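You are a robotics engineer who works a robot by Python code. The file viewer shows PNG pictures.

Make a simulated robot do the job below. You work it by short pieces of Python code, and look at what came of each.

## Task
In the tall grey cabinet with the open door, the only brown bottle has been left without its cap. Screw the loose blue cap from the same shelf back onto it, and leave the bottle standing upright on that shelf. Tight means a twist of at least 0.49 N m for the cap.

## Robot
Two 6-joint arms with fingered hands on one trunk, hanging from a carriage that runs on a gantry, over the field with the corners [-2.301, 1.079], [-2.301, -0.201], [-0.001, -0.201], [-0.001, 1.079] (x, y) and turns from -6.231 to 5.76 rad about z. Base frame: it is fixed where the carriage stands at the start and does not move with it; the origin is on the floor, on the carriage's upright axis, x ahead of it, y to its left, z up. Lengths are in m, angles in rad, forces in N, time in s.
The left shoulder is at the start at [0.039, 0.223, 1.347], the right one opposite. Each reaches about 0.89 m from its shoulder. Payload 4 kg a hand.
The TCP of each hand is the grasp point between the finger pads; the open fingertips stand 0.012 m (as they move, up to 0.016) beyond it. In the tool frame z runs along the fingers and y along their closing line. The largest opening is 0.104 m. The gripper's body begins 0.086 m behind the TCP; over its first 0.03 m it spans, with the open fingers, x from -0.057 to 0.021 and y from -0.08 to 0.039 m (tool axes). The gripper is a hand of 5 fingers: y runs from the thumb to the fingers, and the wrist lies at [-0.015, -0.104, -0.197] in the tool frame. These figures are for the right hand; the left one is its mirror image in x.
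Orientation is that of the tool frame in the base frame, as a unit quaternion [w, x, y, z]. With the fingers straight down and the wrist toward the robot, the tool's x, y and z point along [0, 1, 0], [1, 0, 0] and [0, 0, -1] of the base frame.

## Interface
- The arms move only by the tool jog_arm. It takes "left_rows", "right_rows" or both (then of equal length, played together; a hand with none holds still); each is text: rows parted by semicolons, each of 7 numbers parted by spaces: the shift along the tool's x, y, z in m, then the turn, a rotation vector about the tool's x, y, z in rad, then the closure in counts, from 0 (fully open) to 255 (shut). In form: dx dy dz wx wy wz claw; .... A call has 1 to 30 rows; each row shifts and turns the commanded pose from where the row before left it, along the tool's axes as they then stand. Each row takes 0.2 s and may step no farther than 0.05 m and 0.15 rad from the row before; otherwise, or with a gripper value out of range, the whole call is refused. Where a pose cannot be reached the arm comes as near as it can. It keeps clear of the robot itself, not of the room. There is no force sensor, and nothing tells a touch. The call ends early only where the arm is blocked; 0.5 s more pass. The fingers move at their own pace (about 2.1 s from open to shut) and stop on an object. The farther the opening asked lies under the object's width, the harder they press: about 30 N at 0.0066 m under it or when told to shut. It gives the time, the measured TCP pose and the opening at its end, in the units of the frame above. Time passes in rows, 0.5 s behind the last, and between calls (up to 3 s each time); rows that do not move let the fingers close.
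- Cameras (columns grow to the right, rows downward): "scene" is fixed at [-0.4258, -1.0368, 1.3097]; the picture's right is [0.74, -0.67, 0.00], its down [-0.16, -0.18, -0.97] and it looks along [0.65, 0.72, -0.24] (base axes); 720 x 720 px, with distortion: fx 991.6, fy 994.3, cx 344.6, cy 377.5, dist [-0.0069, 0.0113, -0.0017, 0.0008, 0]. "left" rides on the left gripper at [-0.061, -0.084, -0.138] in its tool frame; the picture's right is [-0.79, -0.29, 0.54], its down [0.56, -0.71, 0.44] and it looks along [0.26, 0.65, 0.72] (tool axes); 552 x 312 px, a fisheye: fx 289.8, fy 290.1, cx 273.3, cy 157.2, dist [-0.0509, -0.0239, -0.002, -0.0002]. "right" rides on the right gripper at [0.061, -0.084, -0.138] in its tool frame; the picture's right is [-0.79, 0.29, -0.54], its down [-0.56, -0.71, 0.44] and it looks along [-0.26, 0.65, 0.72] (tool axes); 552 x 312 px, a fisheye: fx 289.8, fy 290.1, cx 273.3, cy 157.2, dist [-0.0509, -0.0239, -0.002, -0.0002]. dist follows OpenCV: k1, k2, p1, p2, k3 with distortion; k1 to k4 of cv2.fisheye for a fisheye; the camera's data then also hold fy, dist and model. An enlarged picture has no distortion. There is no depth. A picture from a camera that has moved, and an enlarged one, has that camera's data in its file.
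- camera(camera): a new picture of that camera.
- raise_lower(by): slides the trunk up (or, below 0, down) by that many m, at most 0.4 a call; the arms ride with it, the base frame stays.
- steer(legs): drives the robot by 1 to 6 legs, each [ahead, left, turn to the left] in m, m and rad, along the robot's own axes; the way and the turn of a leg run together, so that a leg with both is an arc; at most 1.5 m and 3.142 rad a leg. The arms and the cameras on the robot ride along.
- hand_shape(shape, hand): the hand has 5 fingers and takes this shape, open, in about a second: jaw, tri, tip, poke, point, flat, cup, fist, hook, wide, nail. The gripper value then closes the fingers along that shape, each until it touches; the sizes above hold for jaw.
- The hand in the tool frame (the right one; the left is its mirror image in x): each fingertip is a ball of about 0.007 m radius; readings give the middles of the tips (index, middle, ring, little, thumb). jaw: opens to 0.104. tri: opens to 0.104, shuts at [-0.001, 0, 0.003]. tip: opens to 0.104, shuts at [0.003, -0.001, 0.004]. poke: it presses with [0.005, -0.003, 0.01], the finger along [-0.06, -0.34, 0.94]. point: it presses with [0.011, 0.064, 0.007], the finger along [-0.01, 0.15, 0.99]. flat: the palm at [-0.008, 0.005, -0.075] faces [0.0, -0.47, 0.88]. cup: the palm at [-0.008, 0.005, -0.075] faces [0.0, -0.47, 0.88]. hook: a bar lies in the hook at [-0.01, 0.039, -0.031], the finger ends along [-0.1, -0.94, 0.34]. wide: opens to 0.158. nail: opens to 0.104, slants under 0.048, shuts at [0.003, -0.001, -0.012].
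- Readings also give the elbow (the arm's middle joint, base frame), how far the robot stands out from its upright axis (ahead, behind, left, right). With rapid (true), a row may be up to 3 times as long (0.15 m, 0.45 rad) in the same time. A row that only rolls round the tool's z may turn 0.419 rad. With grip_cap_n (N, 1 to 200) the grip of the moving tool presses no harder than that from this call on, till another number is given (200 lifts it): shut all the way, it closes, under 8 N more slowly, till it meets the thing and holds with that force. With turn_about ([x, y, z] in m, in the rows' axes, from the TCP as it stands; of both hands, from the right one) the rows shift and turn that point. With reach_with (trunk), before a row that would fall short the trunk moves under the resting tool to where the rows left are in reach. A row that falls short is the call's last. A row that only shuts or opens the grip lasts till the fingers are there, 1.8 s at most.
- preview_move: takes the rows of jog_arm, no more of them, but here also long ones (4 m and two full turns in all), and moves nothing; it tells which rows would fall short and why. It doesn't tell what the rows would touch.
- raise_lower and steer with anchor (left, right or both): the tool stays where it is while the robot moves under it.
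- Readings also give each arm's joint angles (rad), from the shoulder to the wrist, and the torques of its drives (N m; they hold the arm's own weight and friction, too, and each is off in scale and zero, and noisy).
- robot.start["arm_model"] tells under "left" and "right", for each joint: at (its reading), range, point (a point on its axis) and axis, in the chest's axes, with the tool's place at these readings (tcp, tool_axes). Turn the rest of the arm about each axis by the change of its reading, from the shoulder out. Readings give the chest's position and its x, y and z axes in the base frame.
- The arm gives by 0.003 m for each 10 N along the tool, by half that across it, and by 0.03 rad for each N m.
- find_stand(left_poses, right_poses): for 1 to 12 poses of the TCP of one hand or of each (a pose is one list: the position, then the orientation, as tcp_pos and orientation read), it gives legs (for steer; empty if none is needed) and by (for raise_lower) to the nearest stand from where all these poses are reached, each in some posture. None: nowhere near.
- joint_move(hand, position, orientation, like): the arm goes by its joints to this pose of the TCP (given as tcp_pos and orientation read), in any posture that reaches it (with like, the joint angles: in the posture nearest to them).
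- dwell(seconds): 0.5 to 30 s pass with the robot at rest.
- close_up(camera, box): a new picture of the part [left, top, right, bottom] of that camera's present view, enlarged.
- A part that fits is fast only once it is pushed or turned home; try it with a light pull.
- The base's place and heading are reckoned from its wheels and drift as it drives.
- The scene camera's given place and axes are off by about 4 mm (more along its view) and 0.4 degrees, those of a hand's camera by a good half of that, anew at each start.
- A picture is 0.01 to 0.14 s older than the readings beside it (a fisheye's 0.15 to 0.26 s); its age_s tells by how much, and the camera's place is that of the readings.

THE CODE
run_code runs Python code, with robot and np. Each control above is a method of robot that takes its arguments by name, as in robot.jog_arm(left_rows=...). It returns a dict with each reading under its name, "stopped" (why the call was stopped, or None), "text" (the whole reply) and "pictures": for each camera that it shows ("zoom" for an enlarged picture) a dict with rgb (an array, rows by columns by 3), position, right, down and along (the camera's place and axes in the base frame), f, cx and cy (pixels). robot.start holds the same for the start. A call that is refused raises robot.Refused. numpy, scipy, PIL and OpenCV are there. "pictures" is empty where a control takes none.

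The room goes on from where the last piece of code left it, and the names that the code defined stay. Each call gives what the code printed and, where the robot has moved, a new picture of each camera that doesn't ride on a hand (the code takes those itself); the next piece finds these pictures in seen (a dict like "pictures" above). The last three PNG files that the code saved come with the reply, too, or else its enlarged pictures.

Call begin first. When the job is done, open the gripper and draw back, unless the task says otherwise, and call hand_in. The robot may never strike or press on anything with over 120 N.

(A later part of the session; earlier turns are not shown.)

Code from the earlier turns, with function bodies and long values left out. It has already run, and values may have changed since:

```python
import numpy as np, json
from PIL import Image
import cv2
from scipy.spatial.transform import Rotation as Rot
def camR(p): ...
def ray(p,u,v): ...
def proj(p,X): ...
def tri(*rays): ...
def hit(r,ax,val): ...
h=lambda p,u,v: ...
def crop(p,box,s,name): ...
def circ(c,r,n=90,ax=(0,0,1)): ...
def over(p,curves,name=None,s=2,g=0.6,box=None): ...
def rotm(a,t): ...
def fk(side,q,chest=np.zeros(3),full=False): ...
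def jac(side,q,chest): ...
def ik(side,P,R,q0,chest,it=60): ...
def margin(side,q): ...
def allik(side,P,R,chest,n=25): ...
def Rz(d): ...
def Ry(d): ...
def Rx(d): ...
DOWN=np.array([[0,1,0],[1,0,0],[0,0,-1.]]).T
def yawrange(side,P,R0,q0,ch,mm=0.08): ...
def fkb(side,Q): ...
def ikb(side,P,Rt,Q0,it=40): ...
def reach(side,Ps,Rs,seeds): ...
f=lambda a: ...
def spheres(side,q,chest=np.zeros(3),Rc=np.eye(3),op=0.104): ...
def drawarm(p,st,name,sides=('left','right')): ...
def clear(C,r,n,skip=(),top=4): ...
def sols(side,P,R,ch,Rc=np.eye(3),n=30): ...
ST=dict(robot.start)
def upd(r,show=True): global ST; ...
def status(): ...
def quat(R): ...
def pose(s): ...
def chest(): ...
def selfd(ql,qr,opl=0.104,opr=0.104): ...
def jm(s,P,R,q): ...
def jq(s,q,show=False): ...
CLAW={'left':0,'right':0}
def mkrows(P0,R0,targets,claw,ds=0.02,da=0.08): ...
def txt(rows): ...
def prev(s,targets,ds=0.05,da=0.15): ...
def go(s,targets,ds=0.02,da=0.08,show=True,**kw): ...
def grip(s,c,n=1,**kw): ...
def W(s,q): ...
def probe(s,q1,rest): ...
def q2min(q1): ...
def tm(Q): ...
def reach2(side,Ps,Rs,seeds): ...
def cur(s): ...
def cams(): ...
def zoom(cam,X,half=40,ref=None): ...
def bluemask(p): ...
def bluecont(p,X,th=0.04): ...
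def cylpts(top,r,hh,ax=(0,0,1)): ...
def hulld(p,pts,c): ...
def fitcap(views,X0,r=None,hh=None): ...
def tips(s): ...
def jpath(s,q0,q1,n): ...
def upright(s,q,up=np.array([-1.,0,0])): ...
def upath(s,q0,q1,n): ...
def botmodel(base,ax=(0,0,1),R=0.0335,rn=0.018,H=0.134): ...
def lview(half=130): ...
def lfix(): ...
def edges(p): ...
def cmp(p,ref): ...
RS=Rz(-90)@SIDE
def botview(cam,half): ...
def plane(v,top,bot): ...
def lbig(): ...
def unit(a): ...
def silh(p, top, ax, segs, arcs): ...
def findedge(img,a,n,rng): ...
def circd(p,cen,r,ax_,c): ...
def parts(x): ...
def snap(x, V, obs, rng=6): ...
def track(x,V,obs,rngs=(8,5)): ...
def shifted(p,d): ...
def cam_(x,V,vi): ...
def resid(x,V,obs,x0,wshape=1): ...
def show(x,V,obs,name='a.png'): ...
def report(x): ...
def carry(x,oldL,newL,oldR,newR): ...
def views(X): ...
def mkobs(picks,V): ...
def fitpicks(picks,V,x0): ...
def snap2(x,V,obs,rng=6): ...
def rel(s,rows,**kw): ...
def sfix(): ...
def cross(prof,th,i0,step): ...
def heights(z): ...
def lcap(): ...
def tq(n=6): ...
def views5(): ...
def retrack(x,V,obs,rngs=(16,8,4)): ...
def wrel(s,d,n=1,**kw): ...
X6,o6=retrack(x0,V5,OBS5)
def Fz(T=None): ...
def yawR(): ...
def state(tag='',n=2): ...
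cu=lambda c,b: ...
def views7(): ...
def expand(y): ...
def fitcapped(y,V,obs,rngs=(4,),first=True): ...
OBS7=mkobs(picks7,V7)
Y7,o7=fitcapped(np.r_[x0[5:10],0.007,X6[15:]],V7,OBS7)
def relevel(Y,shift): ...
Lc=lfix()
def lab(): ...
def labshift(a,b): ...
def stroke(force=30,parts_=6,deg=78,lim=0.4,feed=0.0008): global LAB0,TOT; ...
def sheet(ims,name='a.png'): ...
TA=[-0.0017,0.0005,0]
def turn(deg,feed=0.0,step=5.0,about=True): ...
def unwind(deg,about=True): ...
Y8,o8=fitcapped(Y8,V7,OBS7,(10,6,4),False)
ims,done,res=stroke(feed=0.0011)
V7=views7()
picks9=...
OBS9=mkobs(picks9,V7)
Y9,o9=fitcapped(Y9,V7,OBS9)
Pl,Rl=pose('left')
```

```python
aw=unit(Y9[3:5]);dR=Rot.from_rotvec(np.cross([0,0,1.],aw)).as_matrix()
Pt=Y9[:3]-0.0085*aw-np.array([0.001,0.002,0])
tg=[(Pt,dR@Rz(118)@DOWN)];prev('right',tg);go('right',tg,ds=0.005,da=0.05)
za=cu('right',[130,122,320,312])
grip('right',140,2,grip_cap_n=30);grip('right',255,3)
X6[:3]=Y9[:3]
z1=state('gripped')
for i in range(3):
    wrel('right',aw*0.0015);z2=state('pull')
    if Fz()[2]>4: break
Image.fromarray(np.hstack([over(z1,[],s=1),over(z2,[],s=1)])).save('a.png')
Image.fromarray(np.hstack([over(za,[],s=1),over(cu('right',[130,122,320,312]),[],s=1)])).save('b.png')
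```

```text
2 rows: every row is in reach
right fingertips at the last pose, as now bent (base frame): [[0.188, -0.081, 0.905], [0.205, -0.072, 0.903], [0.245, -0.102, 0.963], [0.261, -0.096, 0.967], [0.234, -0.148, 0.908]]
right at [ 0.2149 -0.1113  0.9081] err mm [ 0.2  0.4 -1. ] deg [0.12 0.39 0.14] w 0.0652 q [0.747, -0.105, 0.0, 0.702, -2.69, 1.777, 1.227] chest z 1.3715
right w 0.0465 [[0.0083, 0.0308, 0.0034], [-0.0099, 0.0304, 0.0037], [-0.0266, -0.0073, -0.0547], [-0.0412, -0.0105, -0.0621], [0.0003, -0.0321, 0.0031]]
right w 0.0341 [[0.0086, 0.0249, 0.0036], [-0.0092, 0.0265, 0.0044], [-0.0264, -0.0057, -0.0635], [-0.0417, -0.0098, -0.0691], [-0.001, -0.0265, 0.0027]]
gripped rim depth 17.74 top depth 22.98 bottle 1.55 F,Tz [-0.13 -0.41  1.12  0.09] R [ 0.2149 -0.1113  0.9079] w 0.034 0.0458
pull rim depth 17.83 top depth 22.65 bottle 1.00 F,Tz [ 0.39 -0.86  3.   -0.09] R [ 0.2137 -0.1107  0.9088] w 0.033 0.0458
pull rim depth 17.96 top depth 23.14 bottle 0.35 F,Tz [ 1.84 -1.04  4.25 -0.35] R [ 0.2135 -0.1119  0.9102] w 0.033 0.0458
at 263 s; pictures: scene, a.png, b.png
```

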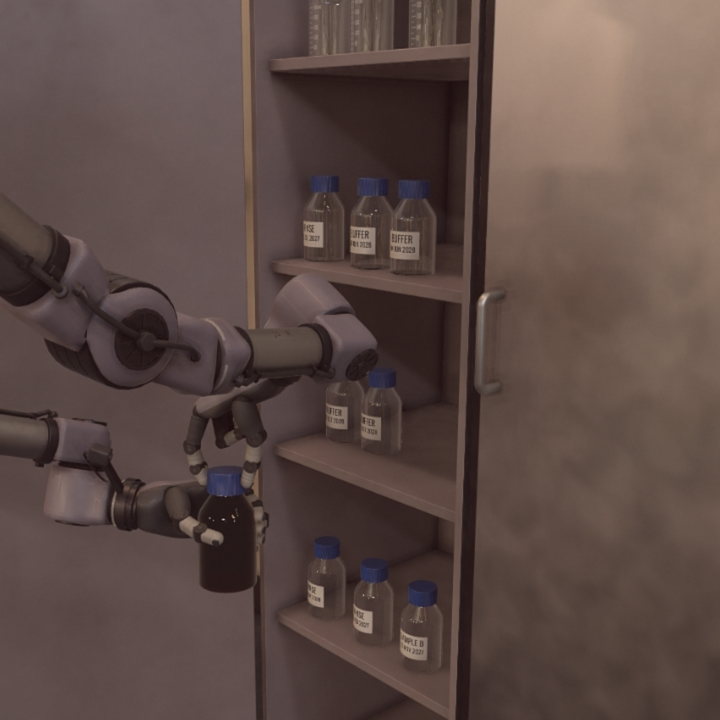

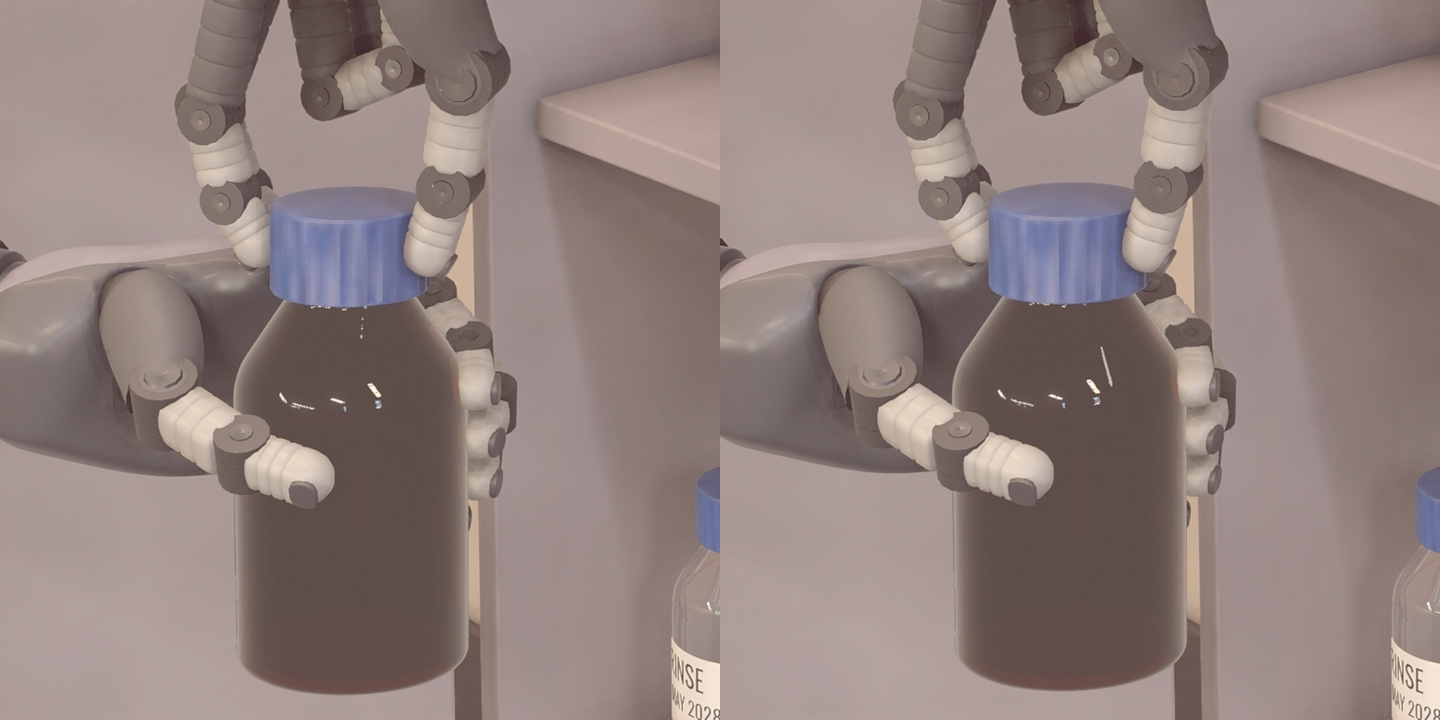

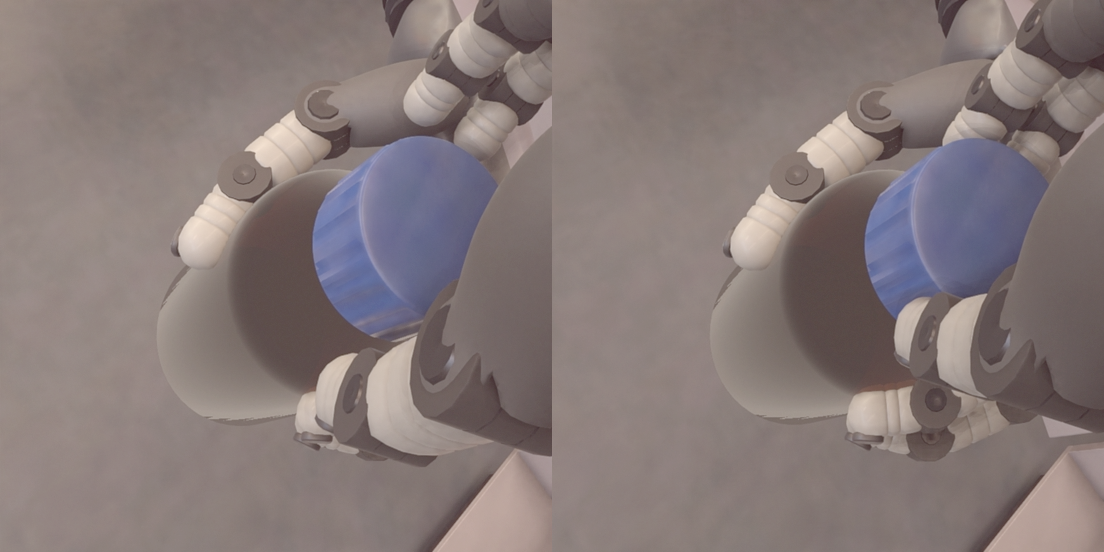

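```python
wrel('right',-aw*0.001)
grip('left',60,2);grip('left',0,2)
upd(robot.dwell(seconds=1),False)
status();print(ST['right_fingertips'])
V7=views7();Y10,o=fitcapped(Y9,V7,OBS9,(12,6,4),False);show(expand(Y10),V7,o)
```

```text
left w 0.0801 [[-0.01, 0.0467, 0.0037], [0.0095, 0.0464, 0.0021], [0.0298, 0.0469, -0.0003], [0.0531, 0.0469, -0.0139], [-0.0002, -0.0485, 0.0031]]
left w 0.0978 [[-0.0119, 0.0589, 0.0034], [0.0101, 0.0591, 0.0037], [0.0305, 0.0592, 0.0004], [0.0542, 0.0551, -0.0181], [-0.0004, -0.0597, 0.0011]]
left [0.2103, -0.1364, 0.852] [0.475, 0.57, 0.519, -0.424] w 0.0978 q [0.241, -0.141, 0.0, 1.002, 1.593, -0.855, -0.55] tq [11.16, -4.94, 0.11, 8.0, 0.63, -0.29, -0.06]
right [0.2134, -0.1119, 0.9104] [-0.046, -0.243, 0.969, -0.029] w 0.0325 q [0.744, -0.106, 0.0, 0.714, -2.69, 1.784, 1.23] tq [23.4, -2.57, -0.56, 5.49, 1.42, 0.52, 0.05]
t 272.6 chest [-0.3052, -0.0784, 1.3715] base [-0.3071, -0.0787, 0.007]
[[0.0087, 0.0264, 0.0039], [-0.0092, 0.0265, 0.0044], [-0.0267, -0.0042, -0.0661], [-0.043, -0.0077, -0.0703], [-0.0001, -0.0261, 0.0019]]
cap top [ 0.2149 -0.1091  0.9188] tilt [3.33 4.38] top over mouth 4.3 mm cam [ 0.3 -0.5 -0.5 -0.4  0.2  1.3  0.1  0.3 -0.4 -0.1  0.5  0.7  1.   0.4  0.2  0.2 -0.6 -0.7]
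at 273 s; pictures: scene, a.png
```

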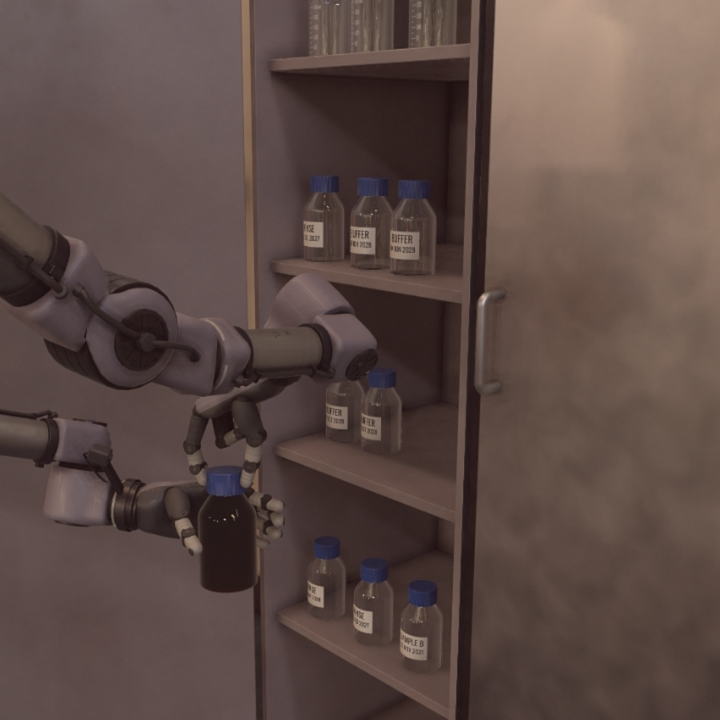

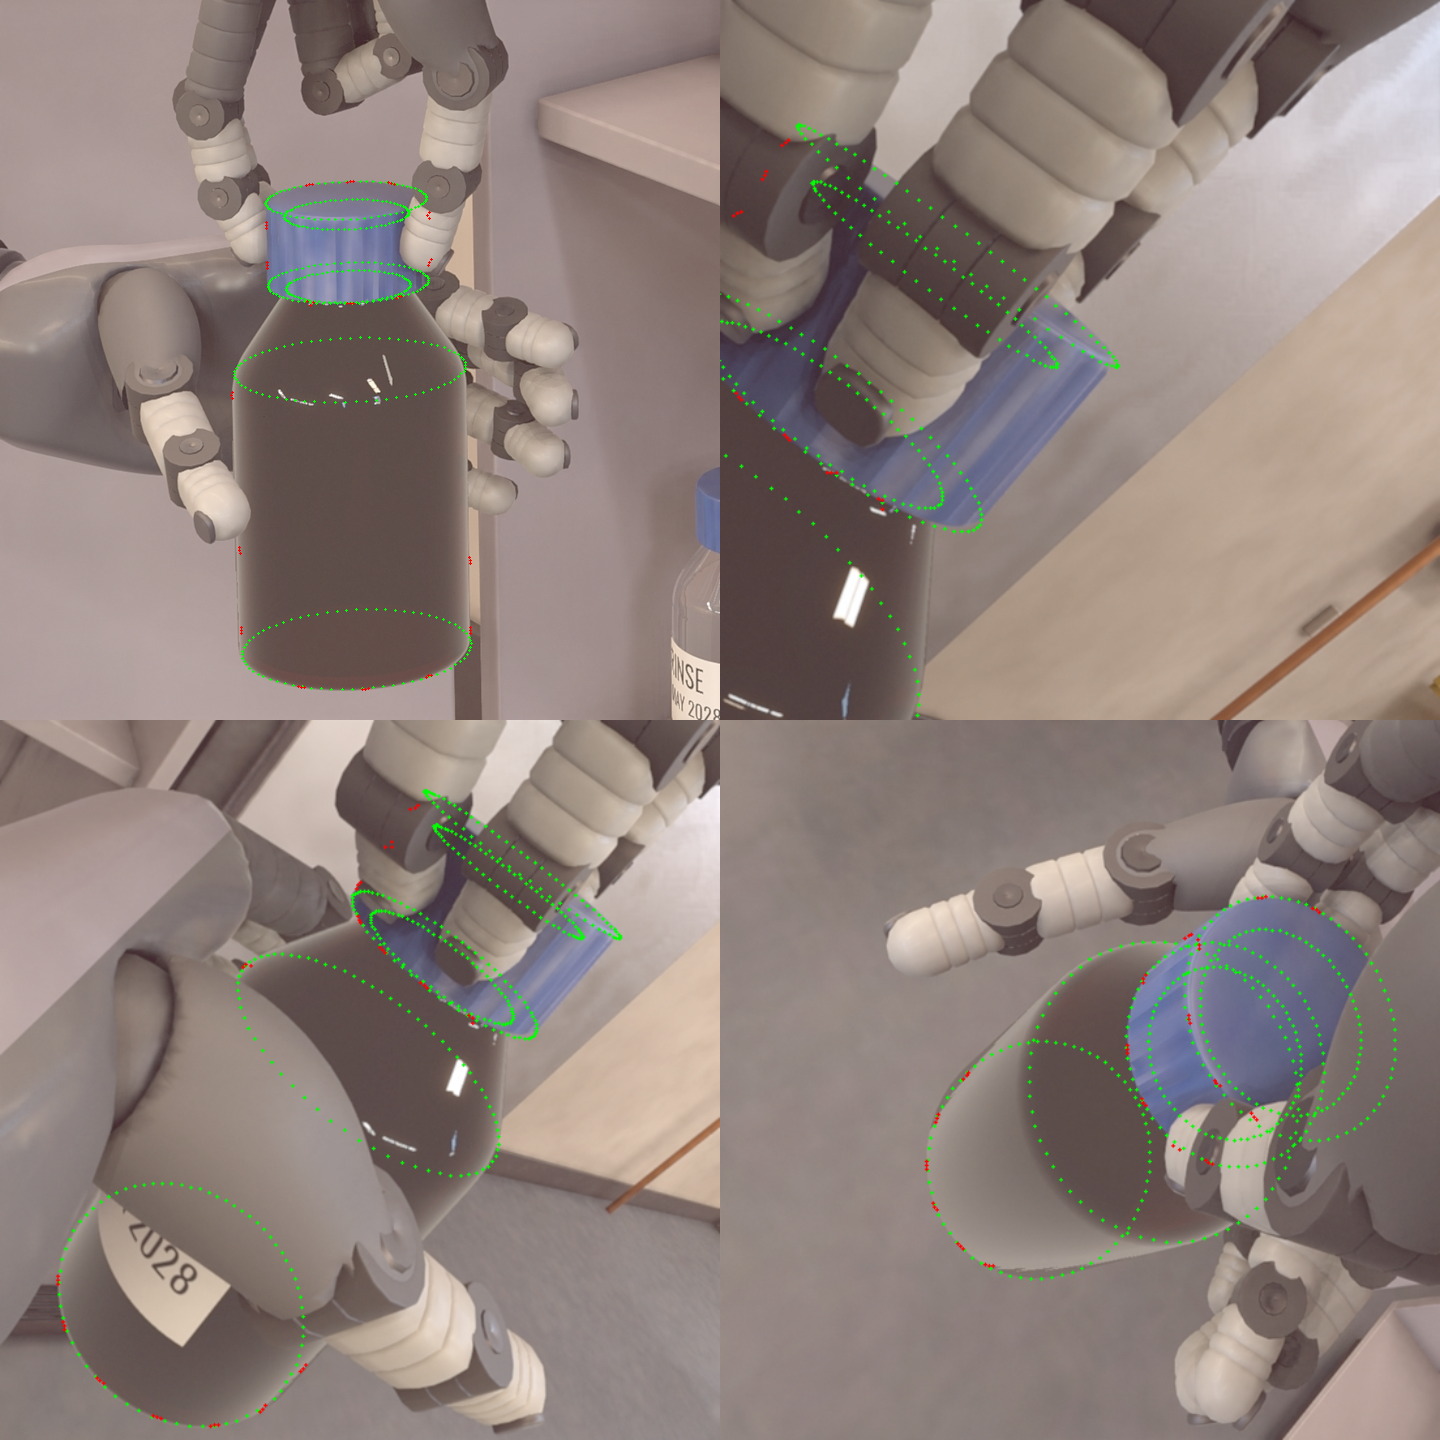

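```python
def both(tl,tr,n):
    rl=mkrows(*pose('left'),[tl],CLAW['left'],np.linalg.norm(np.array(tl[0])-pose('left')[0])/n+1e-7,10);rr=mkrows(*pose('right'),[tr],CLAW['right'],np.linalg.norm(np.array(tr[0])-pose('right')[0])/n+1e-7,10)
    assert len(rl)==len(rr)==n,(len(rl),len(rr))
    print(robot.preview_move(left_rows=txt(rl),right_rows=txt(rr))['text'].split('\n')[0])
    upd(robot.jog_arm(left_rows=txt(rl),right_rows=txt(rr)),False)
oR=pose('right');aw=unit(Y10[3:5]);dR=Rot.from_rotvec(np.cross(aw,[0,0,1.])).as_matrix()
Pr_t=np.array([0.210,-0.114,0.911]);Rr_t=dR@oR[1]
ct=Pr_t+dR@(Y10[:3]-oR[0]);print(ct)
both((np.array([ct[0]-0.001,ct[1]-0.020,ct[2]-0.0707]),RS),(Pr_t,Rr_t),8)
upd(robot.dwell(seconds=1),False);status()
Y11=Y10.copy();Y11[:3]=ct;Y11[3:5]=0
V7=views7();show(expand(Y11),V7,[])
```

```text
[ 0.211  -0.1119  0.9197]
every row is in reach
left [0.2096, -0.13, 0.8473] [0.501, 0.499, 0.5, -0.5] w 0.0978 q [0.365, -0.096, 0.0, 0.677, 1.89, -0.958, -0.66] tq [12.18, -4.21, 0.18, 6.95, 0.7, -0.5, -0.05]
right [0.2109, -0.1141, 0.912] [-0.009, -0.243, 0.97, 0.0] w 0.0321 q [0.67, -0.086, 0.0, 0.838, -2.616, 1.787, 1.199] tq [22.67, -2.26, -0.62, 6.0, 1.51, 0.42, 0.03]
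t 278.7 chest [-0.3052, -0.0784, 1.3715] base [-0.3071, -0.0787, 0.007]
at 279 s; pictures: scene, a.png
```

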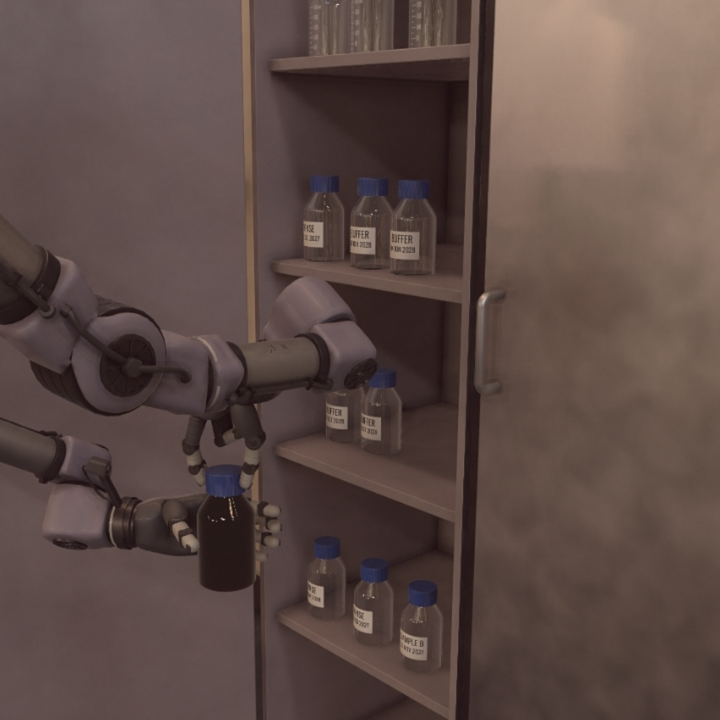

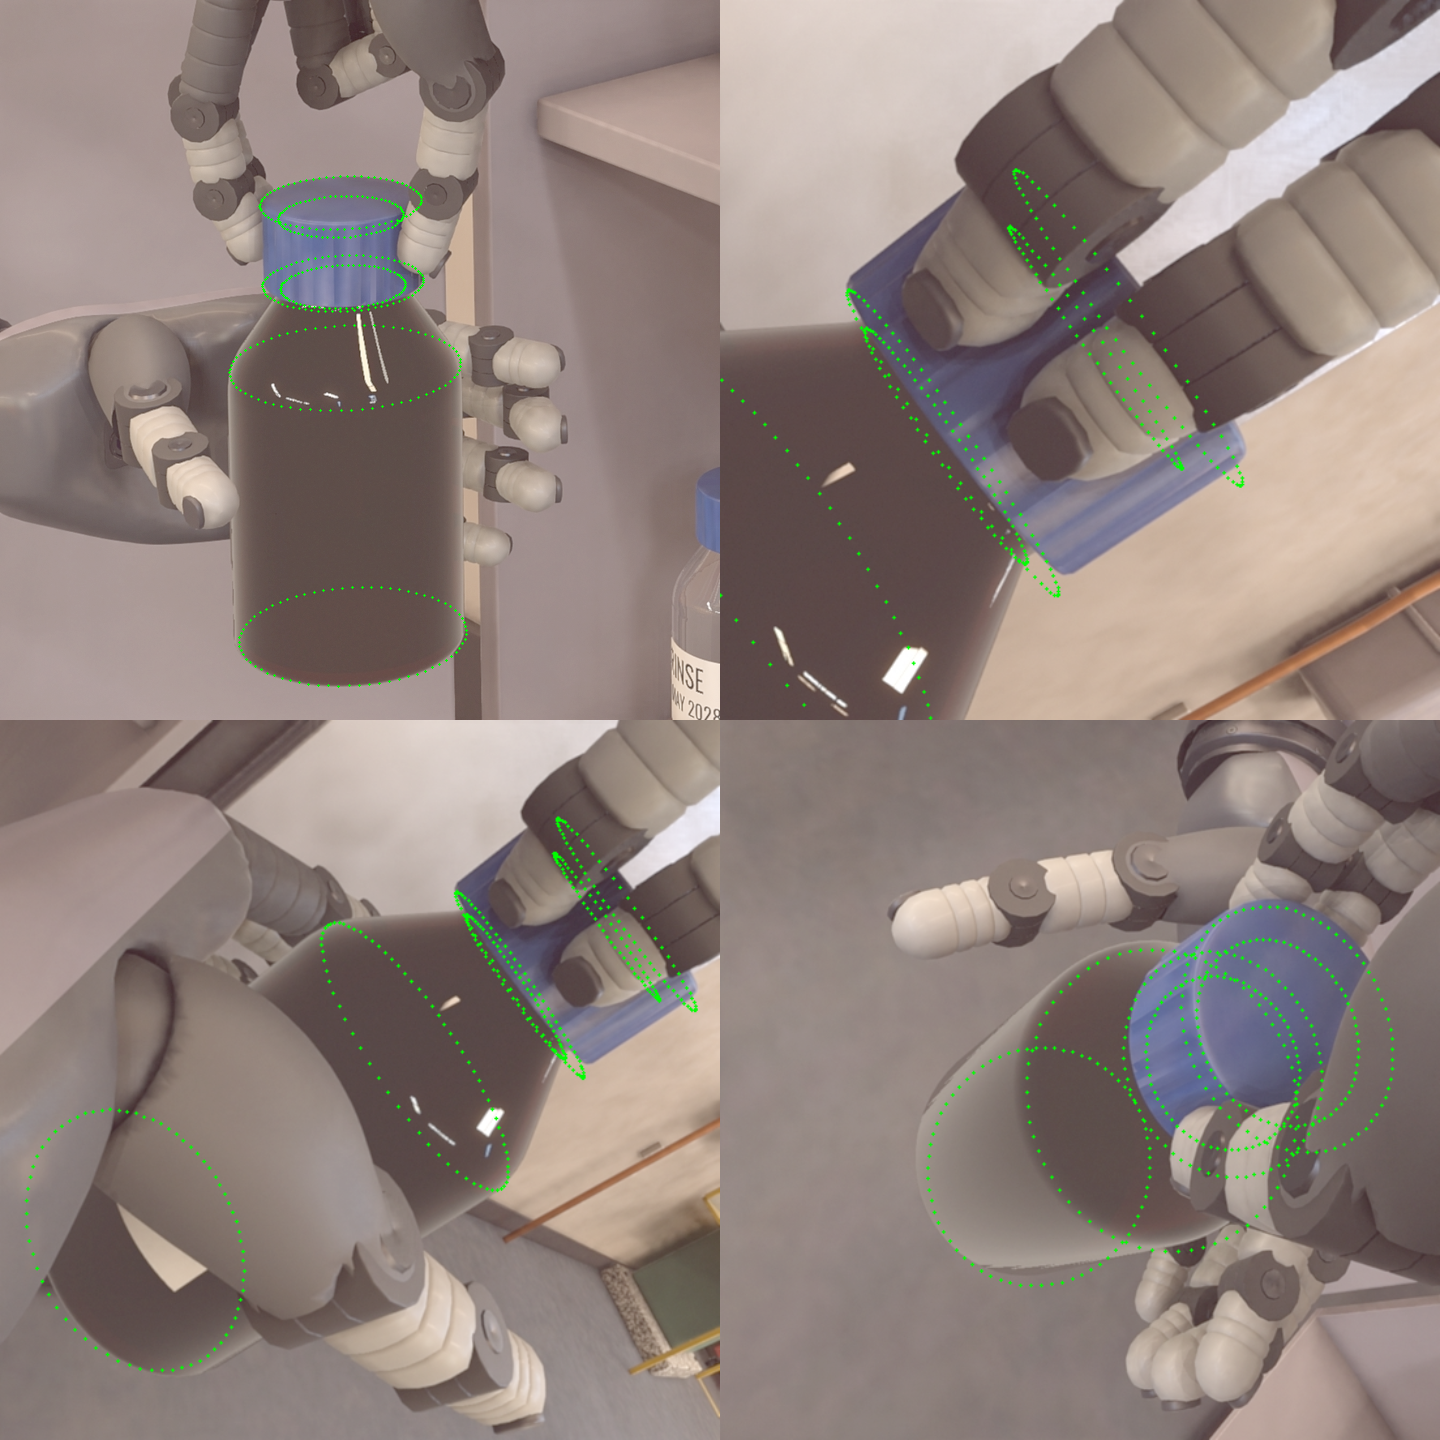

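```python
def bedge(z):
    g=cv2.GaussianBlur(z['rgb'].astype(np.float32).mean(2),(0,0),1.0);row=g[600:630].mean(0);return cross(row,(row[300]+row[200])/2,300,-1)
e0=bedge(sfix());Rb0=cu('right',[130,122,320,312])
for i in range(10):
    rel('left',[[0,0,0.002,0,0,0],[0]*6]);e=bedge(sfix())
    Pl,Rl=pose('left');print(i,'edge px %.1f'%(e-e0),'axis in tool',(Rl.T@(ct-Pl)).round(4),ST['left_joint torques'][3:],ST['left_gripper_width'])
    if e-e0>1.5: break
V7=views7();show(expand(Y11),V7,[])
```

```text
0 edge px 0.5 axis in tool [-0.0724  0.0012 -0.0206] [6.77, 0.73, -0.49, -0.07] 0.0978
1 edge px -0.0 axis in tool [-0.0725  0.001  -0.0228] [6.98, 0.69, -0.49, -0.04] 0.0978
2 edge px 0.6 axis in tool [-0.072   0.0002 -0.0244] [6.82, 0.7, -0.54, -0.07] 0.0978
3 edge px 0.5 axis in tool [-0.0725  0.0009 -0.0281] [6.69, 0.74, -0.51, -0.07] 0.0978
4 edge px -1.3 axis in tool [-0.0715  0.0015 -0.0285] [6.96, 0.68, -0.5, -0.05] 0.0978
5 edge px -1.3 axis in tool [-0.0713  0.0007 -0.0312] [6.95, 0.73, -0.48, -0.09] 0.0978
6 edge px -2.4 axis in tool [-0.0713  0.0016 -0.0315] [6.63, 0.69, -0.57, -0.08] 0.0978
7 edge px -4.0 axis in tool [-0.0707  0.0007 -0.0352] [6.48, 0.68, -0.54, -0.09] 0.0978
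8 edge px -7.0 axis in tool [-0.0703  0.0017 -0.0376] [6.31, 0.65, -0.73, -0.06] 0.0978
9 edge px -6.3 axis in tool [-0.0719  0.0015 -0.0386] [6.49, 0.71, -0.53, -0.08] 0.0952
at 292 s; pictures: scene, a.png
```

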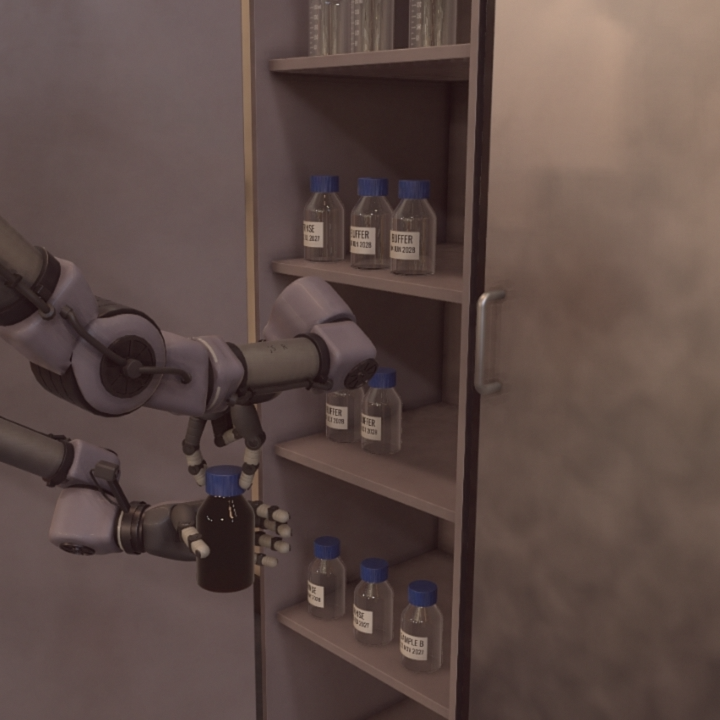

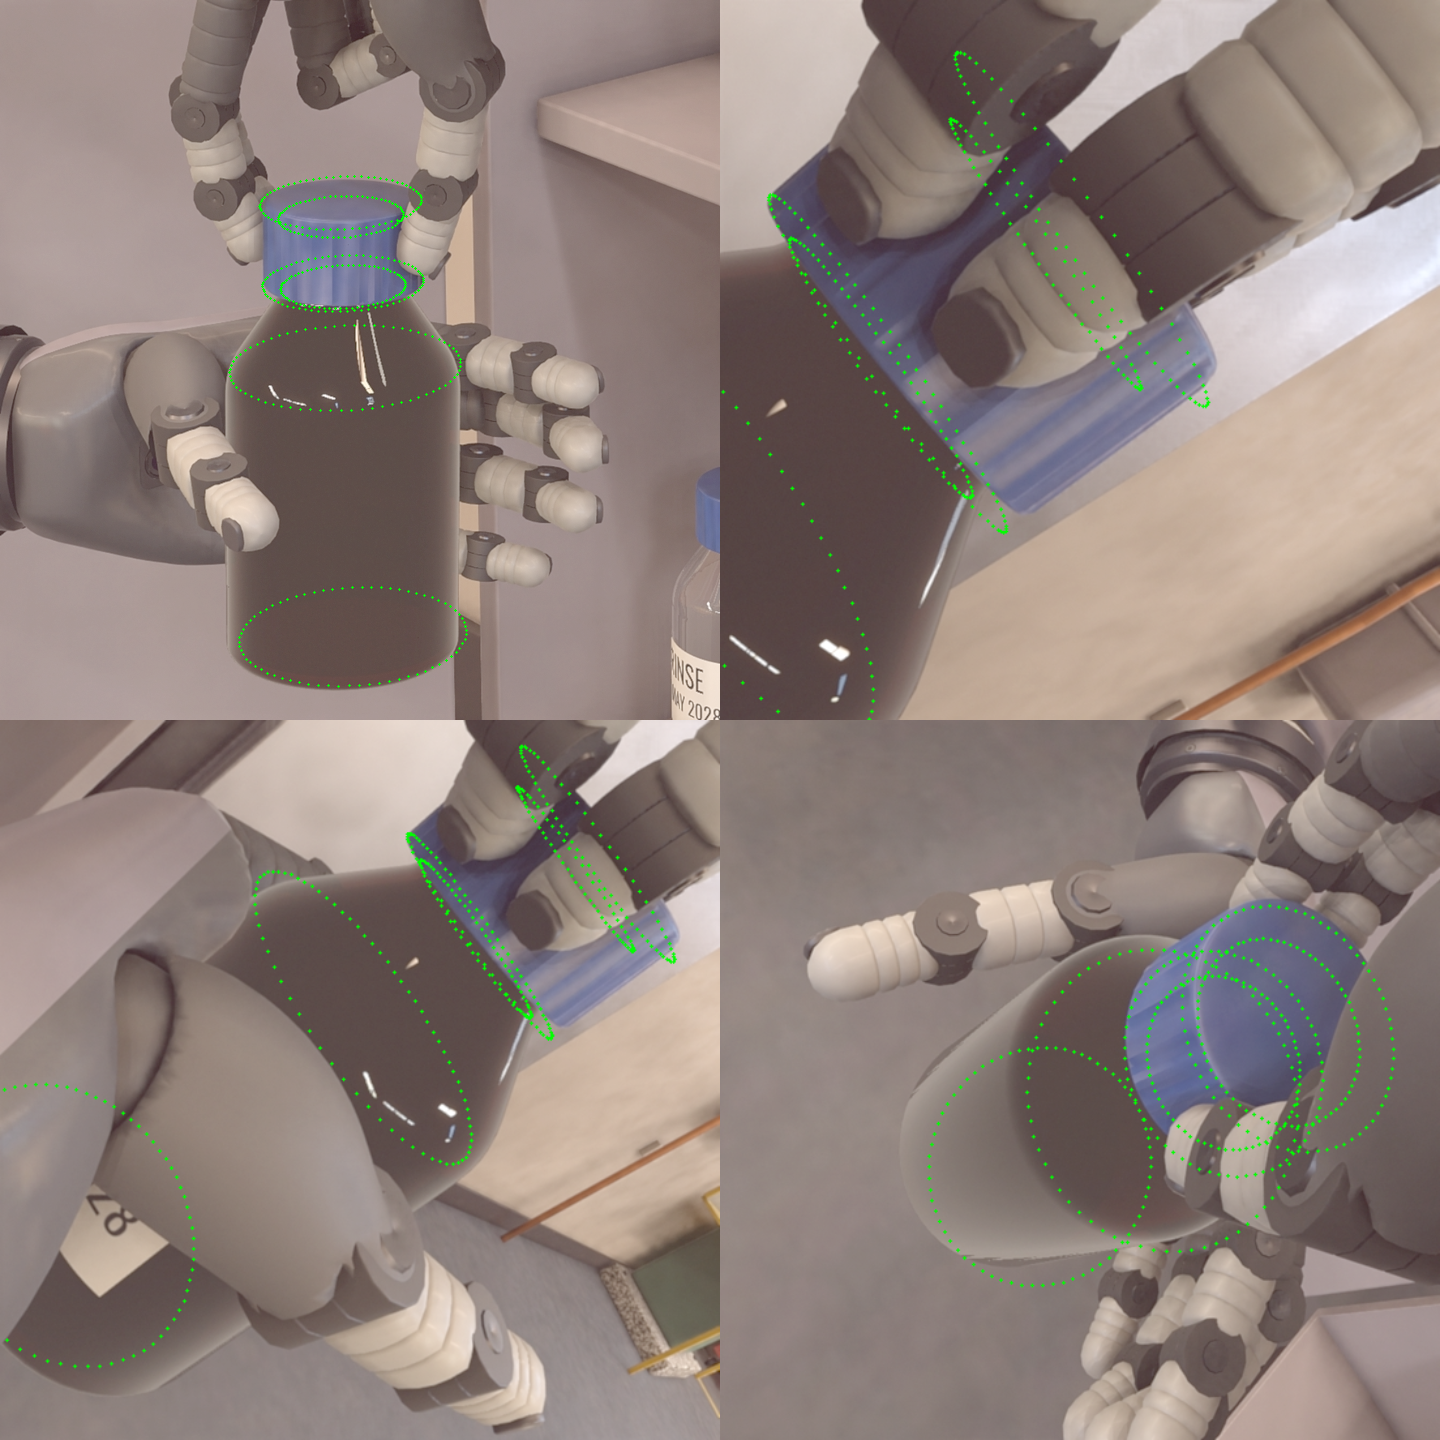

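```python
rel('left',[[0,0.00125,-0.0028,0,0,0]]*2+[[0]*6]);print(bedge(sfix())-e0)
z1=sfix()
grip('left',60,2,grip_cap_n=7);grip('left',255,8)
z2=sfix()
grip('left',255,5,grip_cap_n=30)
upd(robot.dwell(seconds=2),False);status();print(ST['left_fingertips'])
V7=views7();show(expand(Y11),V7,[])
```

```text
1.1689606
left w 0.0763 [[-0.0084, 0.0438, 0.0047], [0.0104, 0.0429, 0.0045], [0.0289, 0.0415, 0.0001], [0.0527, 0.046, -0.0139], [-0.0014, -0.0432, 0.0043]]
left w 0.062 [[-0.009, 0.0356, 0.0046], [0.0097, 0.0387, 0.0035], [0.0285, 0.0357, 0.0004], [0.0518, 0.0429, -0.0135], [-0.0027, -0.0383, 0.003]]
left w 0.0473 [[-0.0078, 0.0287, 0.003], [0.0106, 0.0276, 0.0022], [0.0285, 0.0357, 0.0004], [0.0522, 0.0415, -0.0122], [-0.0018, -0.0273, 0.0003]]
left [0.2118, -0.1468, 0.8479] [0.504, 0.501, 0.499, -0.496] w 0.0479 q [0.391, -0.117, 0.0, 0.623, 1.908, -0.949, -0.714] tq [14.42, -2.81, 0.11, 7.72, 1.15, 0.09, 0.29]
right [0.212, -0.1136, 0.9119] [-0.009, -0.243, 0.97, -0.001] w 0.0321 q [0.674, -0.086, 0.0, 0.836, -2.618, 1.787, 1.199] tq [20.07, -2.34, -0.33, 5.01, 1.32, 1.64, 0.25]
t 301.2 chest [-0.3053, -0.0785, 1.3712] base [-0.3071, -0.0787, 0.007]
[[-0.0079, 0.0303, 0.0029], [0.0106, 0.0276, 0.0022], [0.0285, 0.0357, 0.0004], [0.0534, 0.0457, -0.0132], [-0.0024, -0.0282, 0.0015]]
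at 301 s; pictures: scene, a.png
```

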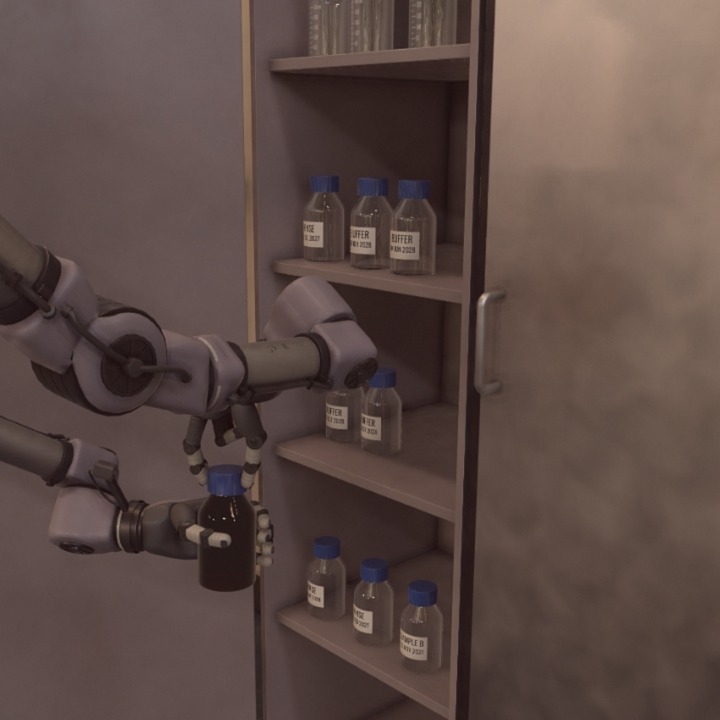

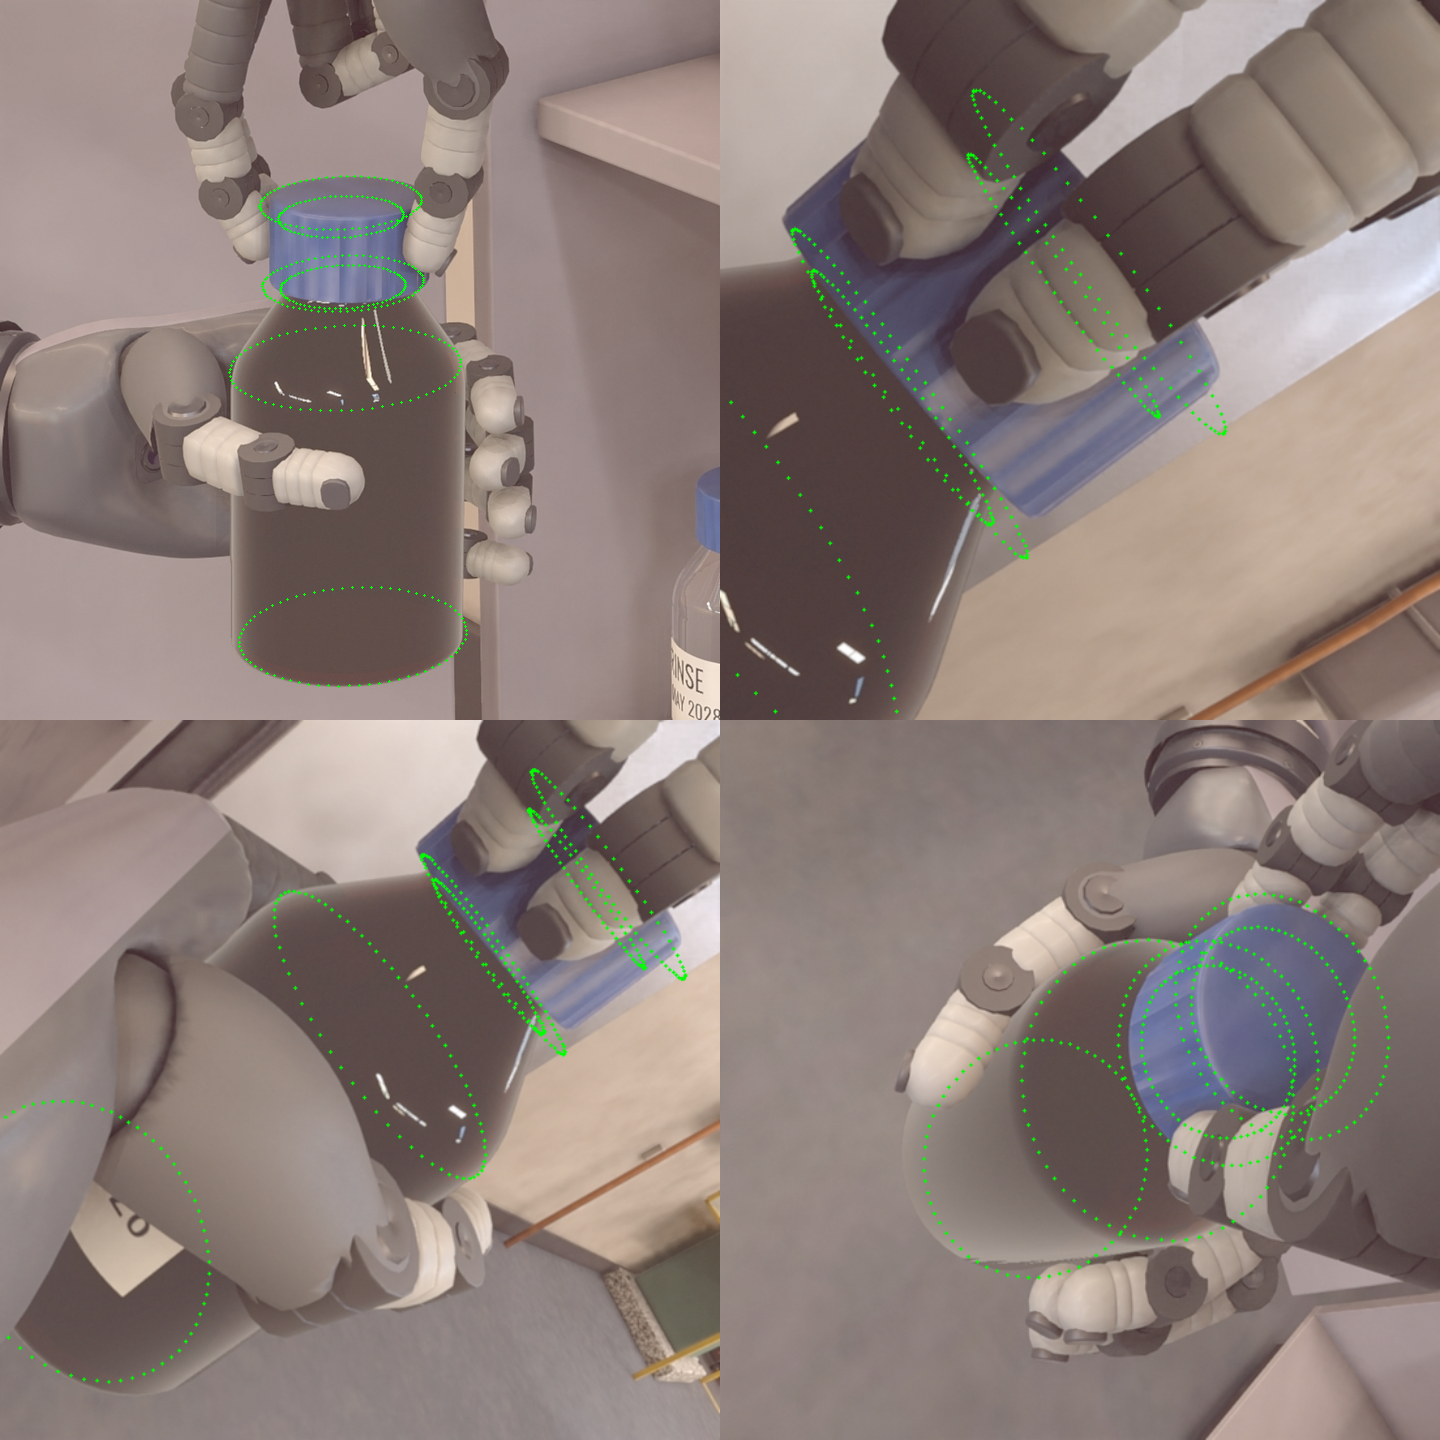

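```python
TL0,TR0=tq(3);X6[:3]=ct;LAB0=lab();Lc=lfix();print(TL0)
for i in range(2):
    wrel('right',[0,0,-0.0015]);state('push');print(labshift(LAB0,lab()),ST['left_fingertips'])
wrel('right',[0,0,0.003]);state('back');print(labshift(LAB0,lab()))
Image.fromarray(np.hstack([cmp(lab(),LAB0),cmp(lfix(),Lc)])).save('b.png')
```

```text
[14.3733 -2.86    0.0767  7.7067  1.11    0.12    0.2833]
push rim depth 19.36 top depth 25.47 bottle -0.35 F,Tz [-0.34  0.38 -1.08  0.05] R [ 0.2128 -0.1132  0.9105] w 0.0323 0.0478
[-0.   0.2] [[-0.0075, 0.0288, 0.0026], [0.0106, 0.0276, 0.0022], [0.0285, 0.0357, 0.0004], [0.0535, 0.0461, -0.0135], [-0.0014, -0.0293, 0.0027]]
push rim depth 19.30 top depth 25.22 bottle 0.29 F,Tz [ 0.58  0.35 -2.8   0.03] R [ 0.2121 -0.1138  0.9102] w 0.0323 0.0478
[-0.3  0.7] [[-0.0075, 0.0288, 0.0026], [0.0106, 0.0276, 0.0022], [0.0285, 0.0357, 0.0004], [0.0535, 0.0461, -0.0135], [-0.0007, -0.0283, 0.0015]]
back rim depth 19.31 top depth 25.70 bottle -0.83 F,Tz [ 0.3  -0.31 -0.1   0.01] R [ 0.2125 -0.1132  0.9117] w 0.0321 0.0478
[0.4 0.1]
at 307 s; pictures: scene, b.png
```

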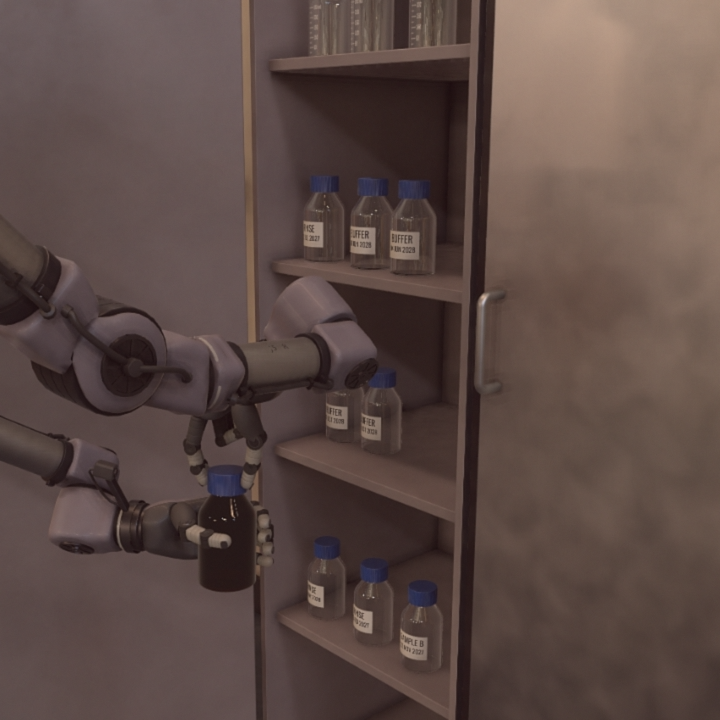

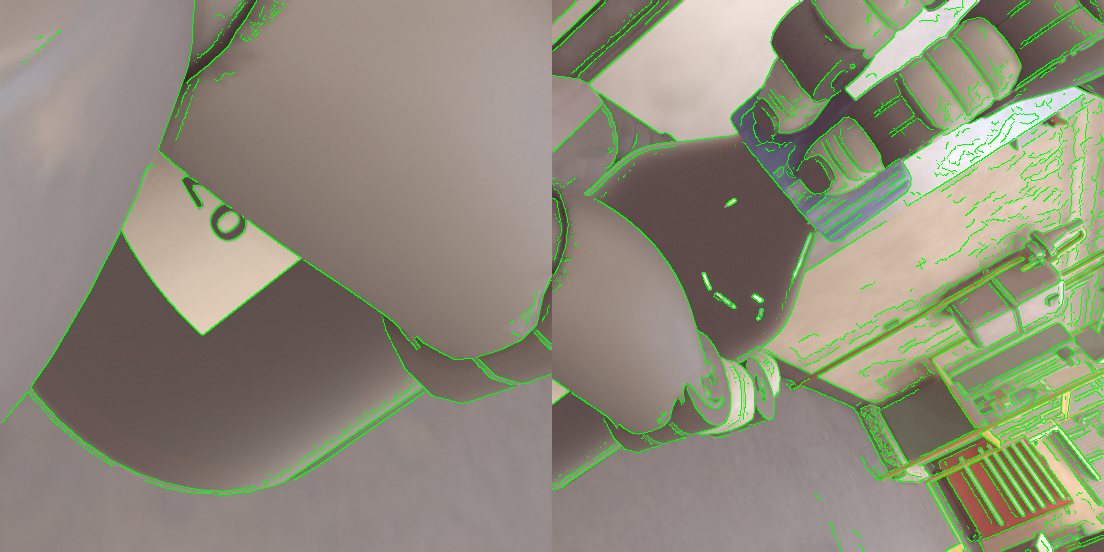

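```python
grip('right',95,2)
go('right',[(pose('right')[0]+[0.001,0,0.001],Rz(128)@DOWN)],ds=0.005)
upd(robot.dwell(seconds=3),False);L1=lab();print(labshift(LAB0,L1))
upd(robot.dwell(seconds=8),False);print(labshift(L1,lab()),ST['left_fingertips'],ST['left_gripper_width'])
def views7(): return [sfix(),cu('left',[240,20,430,210]),cu('left',[140,60,392,312]),cu('right',[130,122,320,312])]
V7=views7();Y12=Y11.copy();Y12[:3]+=[0.006,0.003,0];Y12[3:5]=np.radians([4,2]);Y12[6:]=Y9[6:];show(expand(Y12),V7,[])
```

```text
right w 0.0648 [[0.0092, 0.0399, 0.0039], [-0.0092, 0.0392, 0.0039], [-0.0259, -0.0074, -0.0557], [-0.0419, -0.0085, -0.0622], [0.0003, -0.0408, 0.003]]
right at [ 0.2125 -0.1134  0.9136] err mm [0.2 0.  1.1] deg [-0.22 -0.07 -0.08] w 0.065 q [0.721, -0.099, 0.0, 0.764, -2.672, 1.836, 1.038] chest z 1.3712
[5.6 2.9]
[ -5.9 -11.4] [[-0.0071, 0.0309, 0.003], [0.0106, 0.0276, 0.0022], [0.0285, 0.0357, 0.0004], [0.0516, 0.0385, -0.0126], [-0.0023, -0.0274, 0.0019]] 0.0475
at 321 s; pictures: scene, a.png
```

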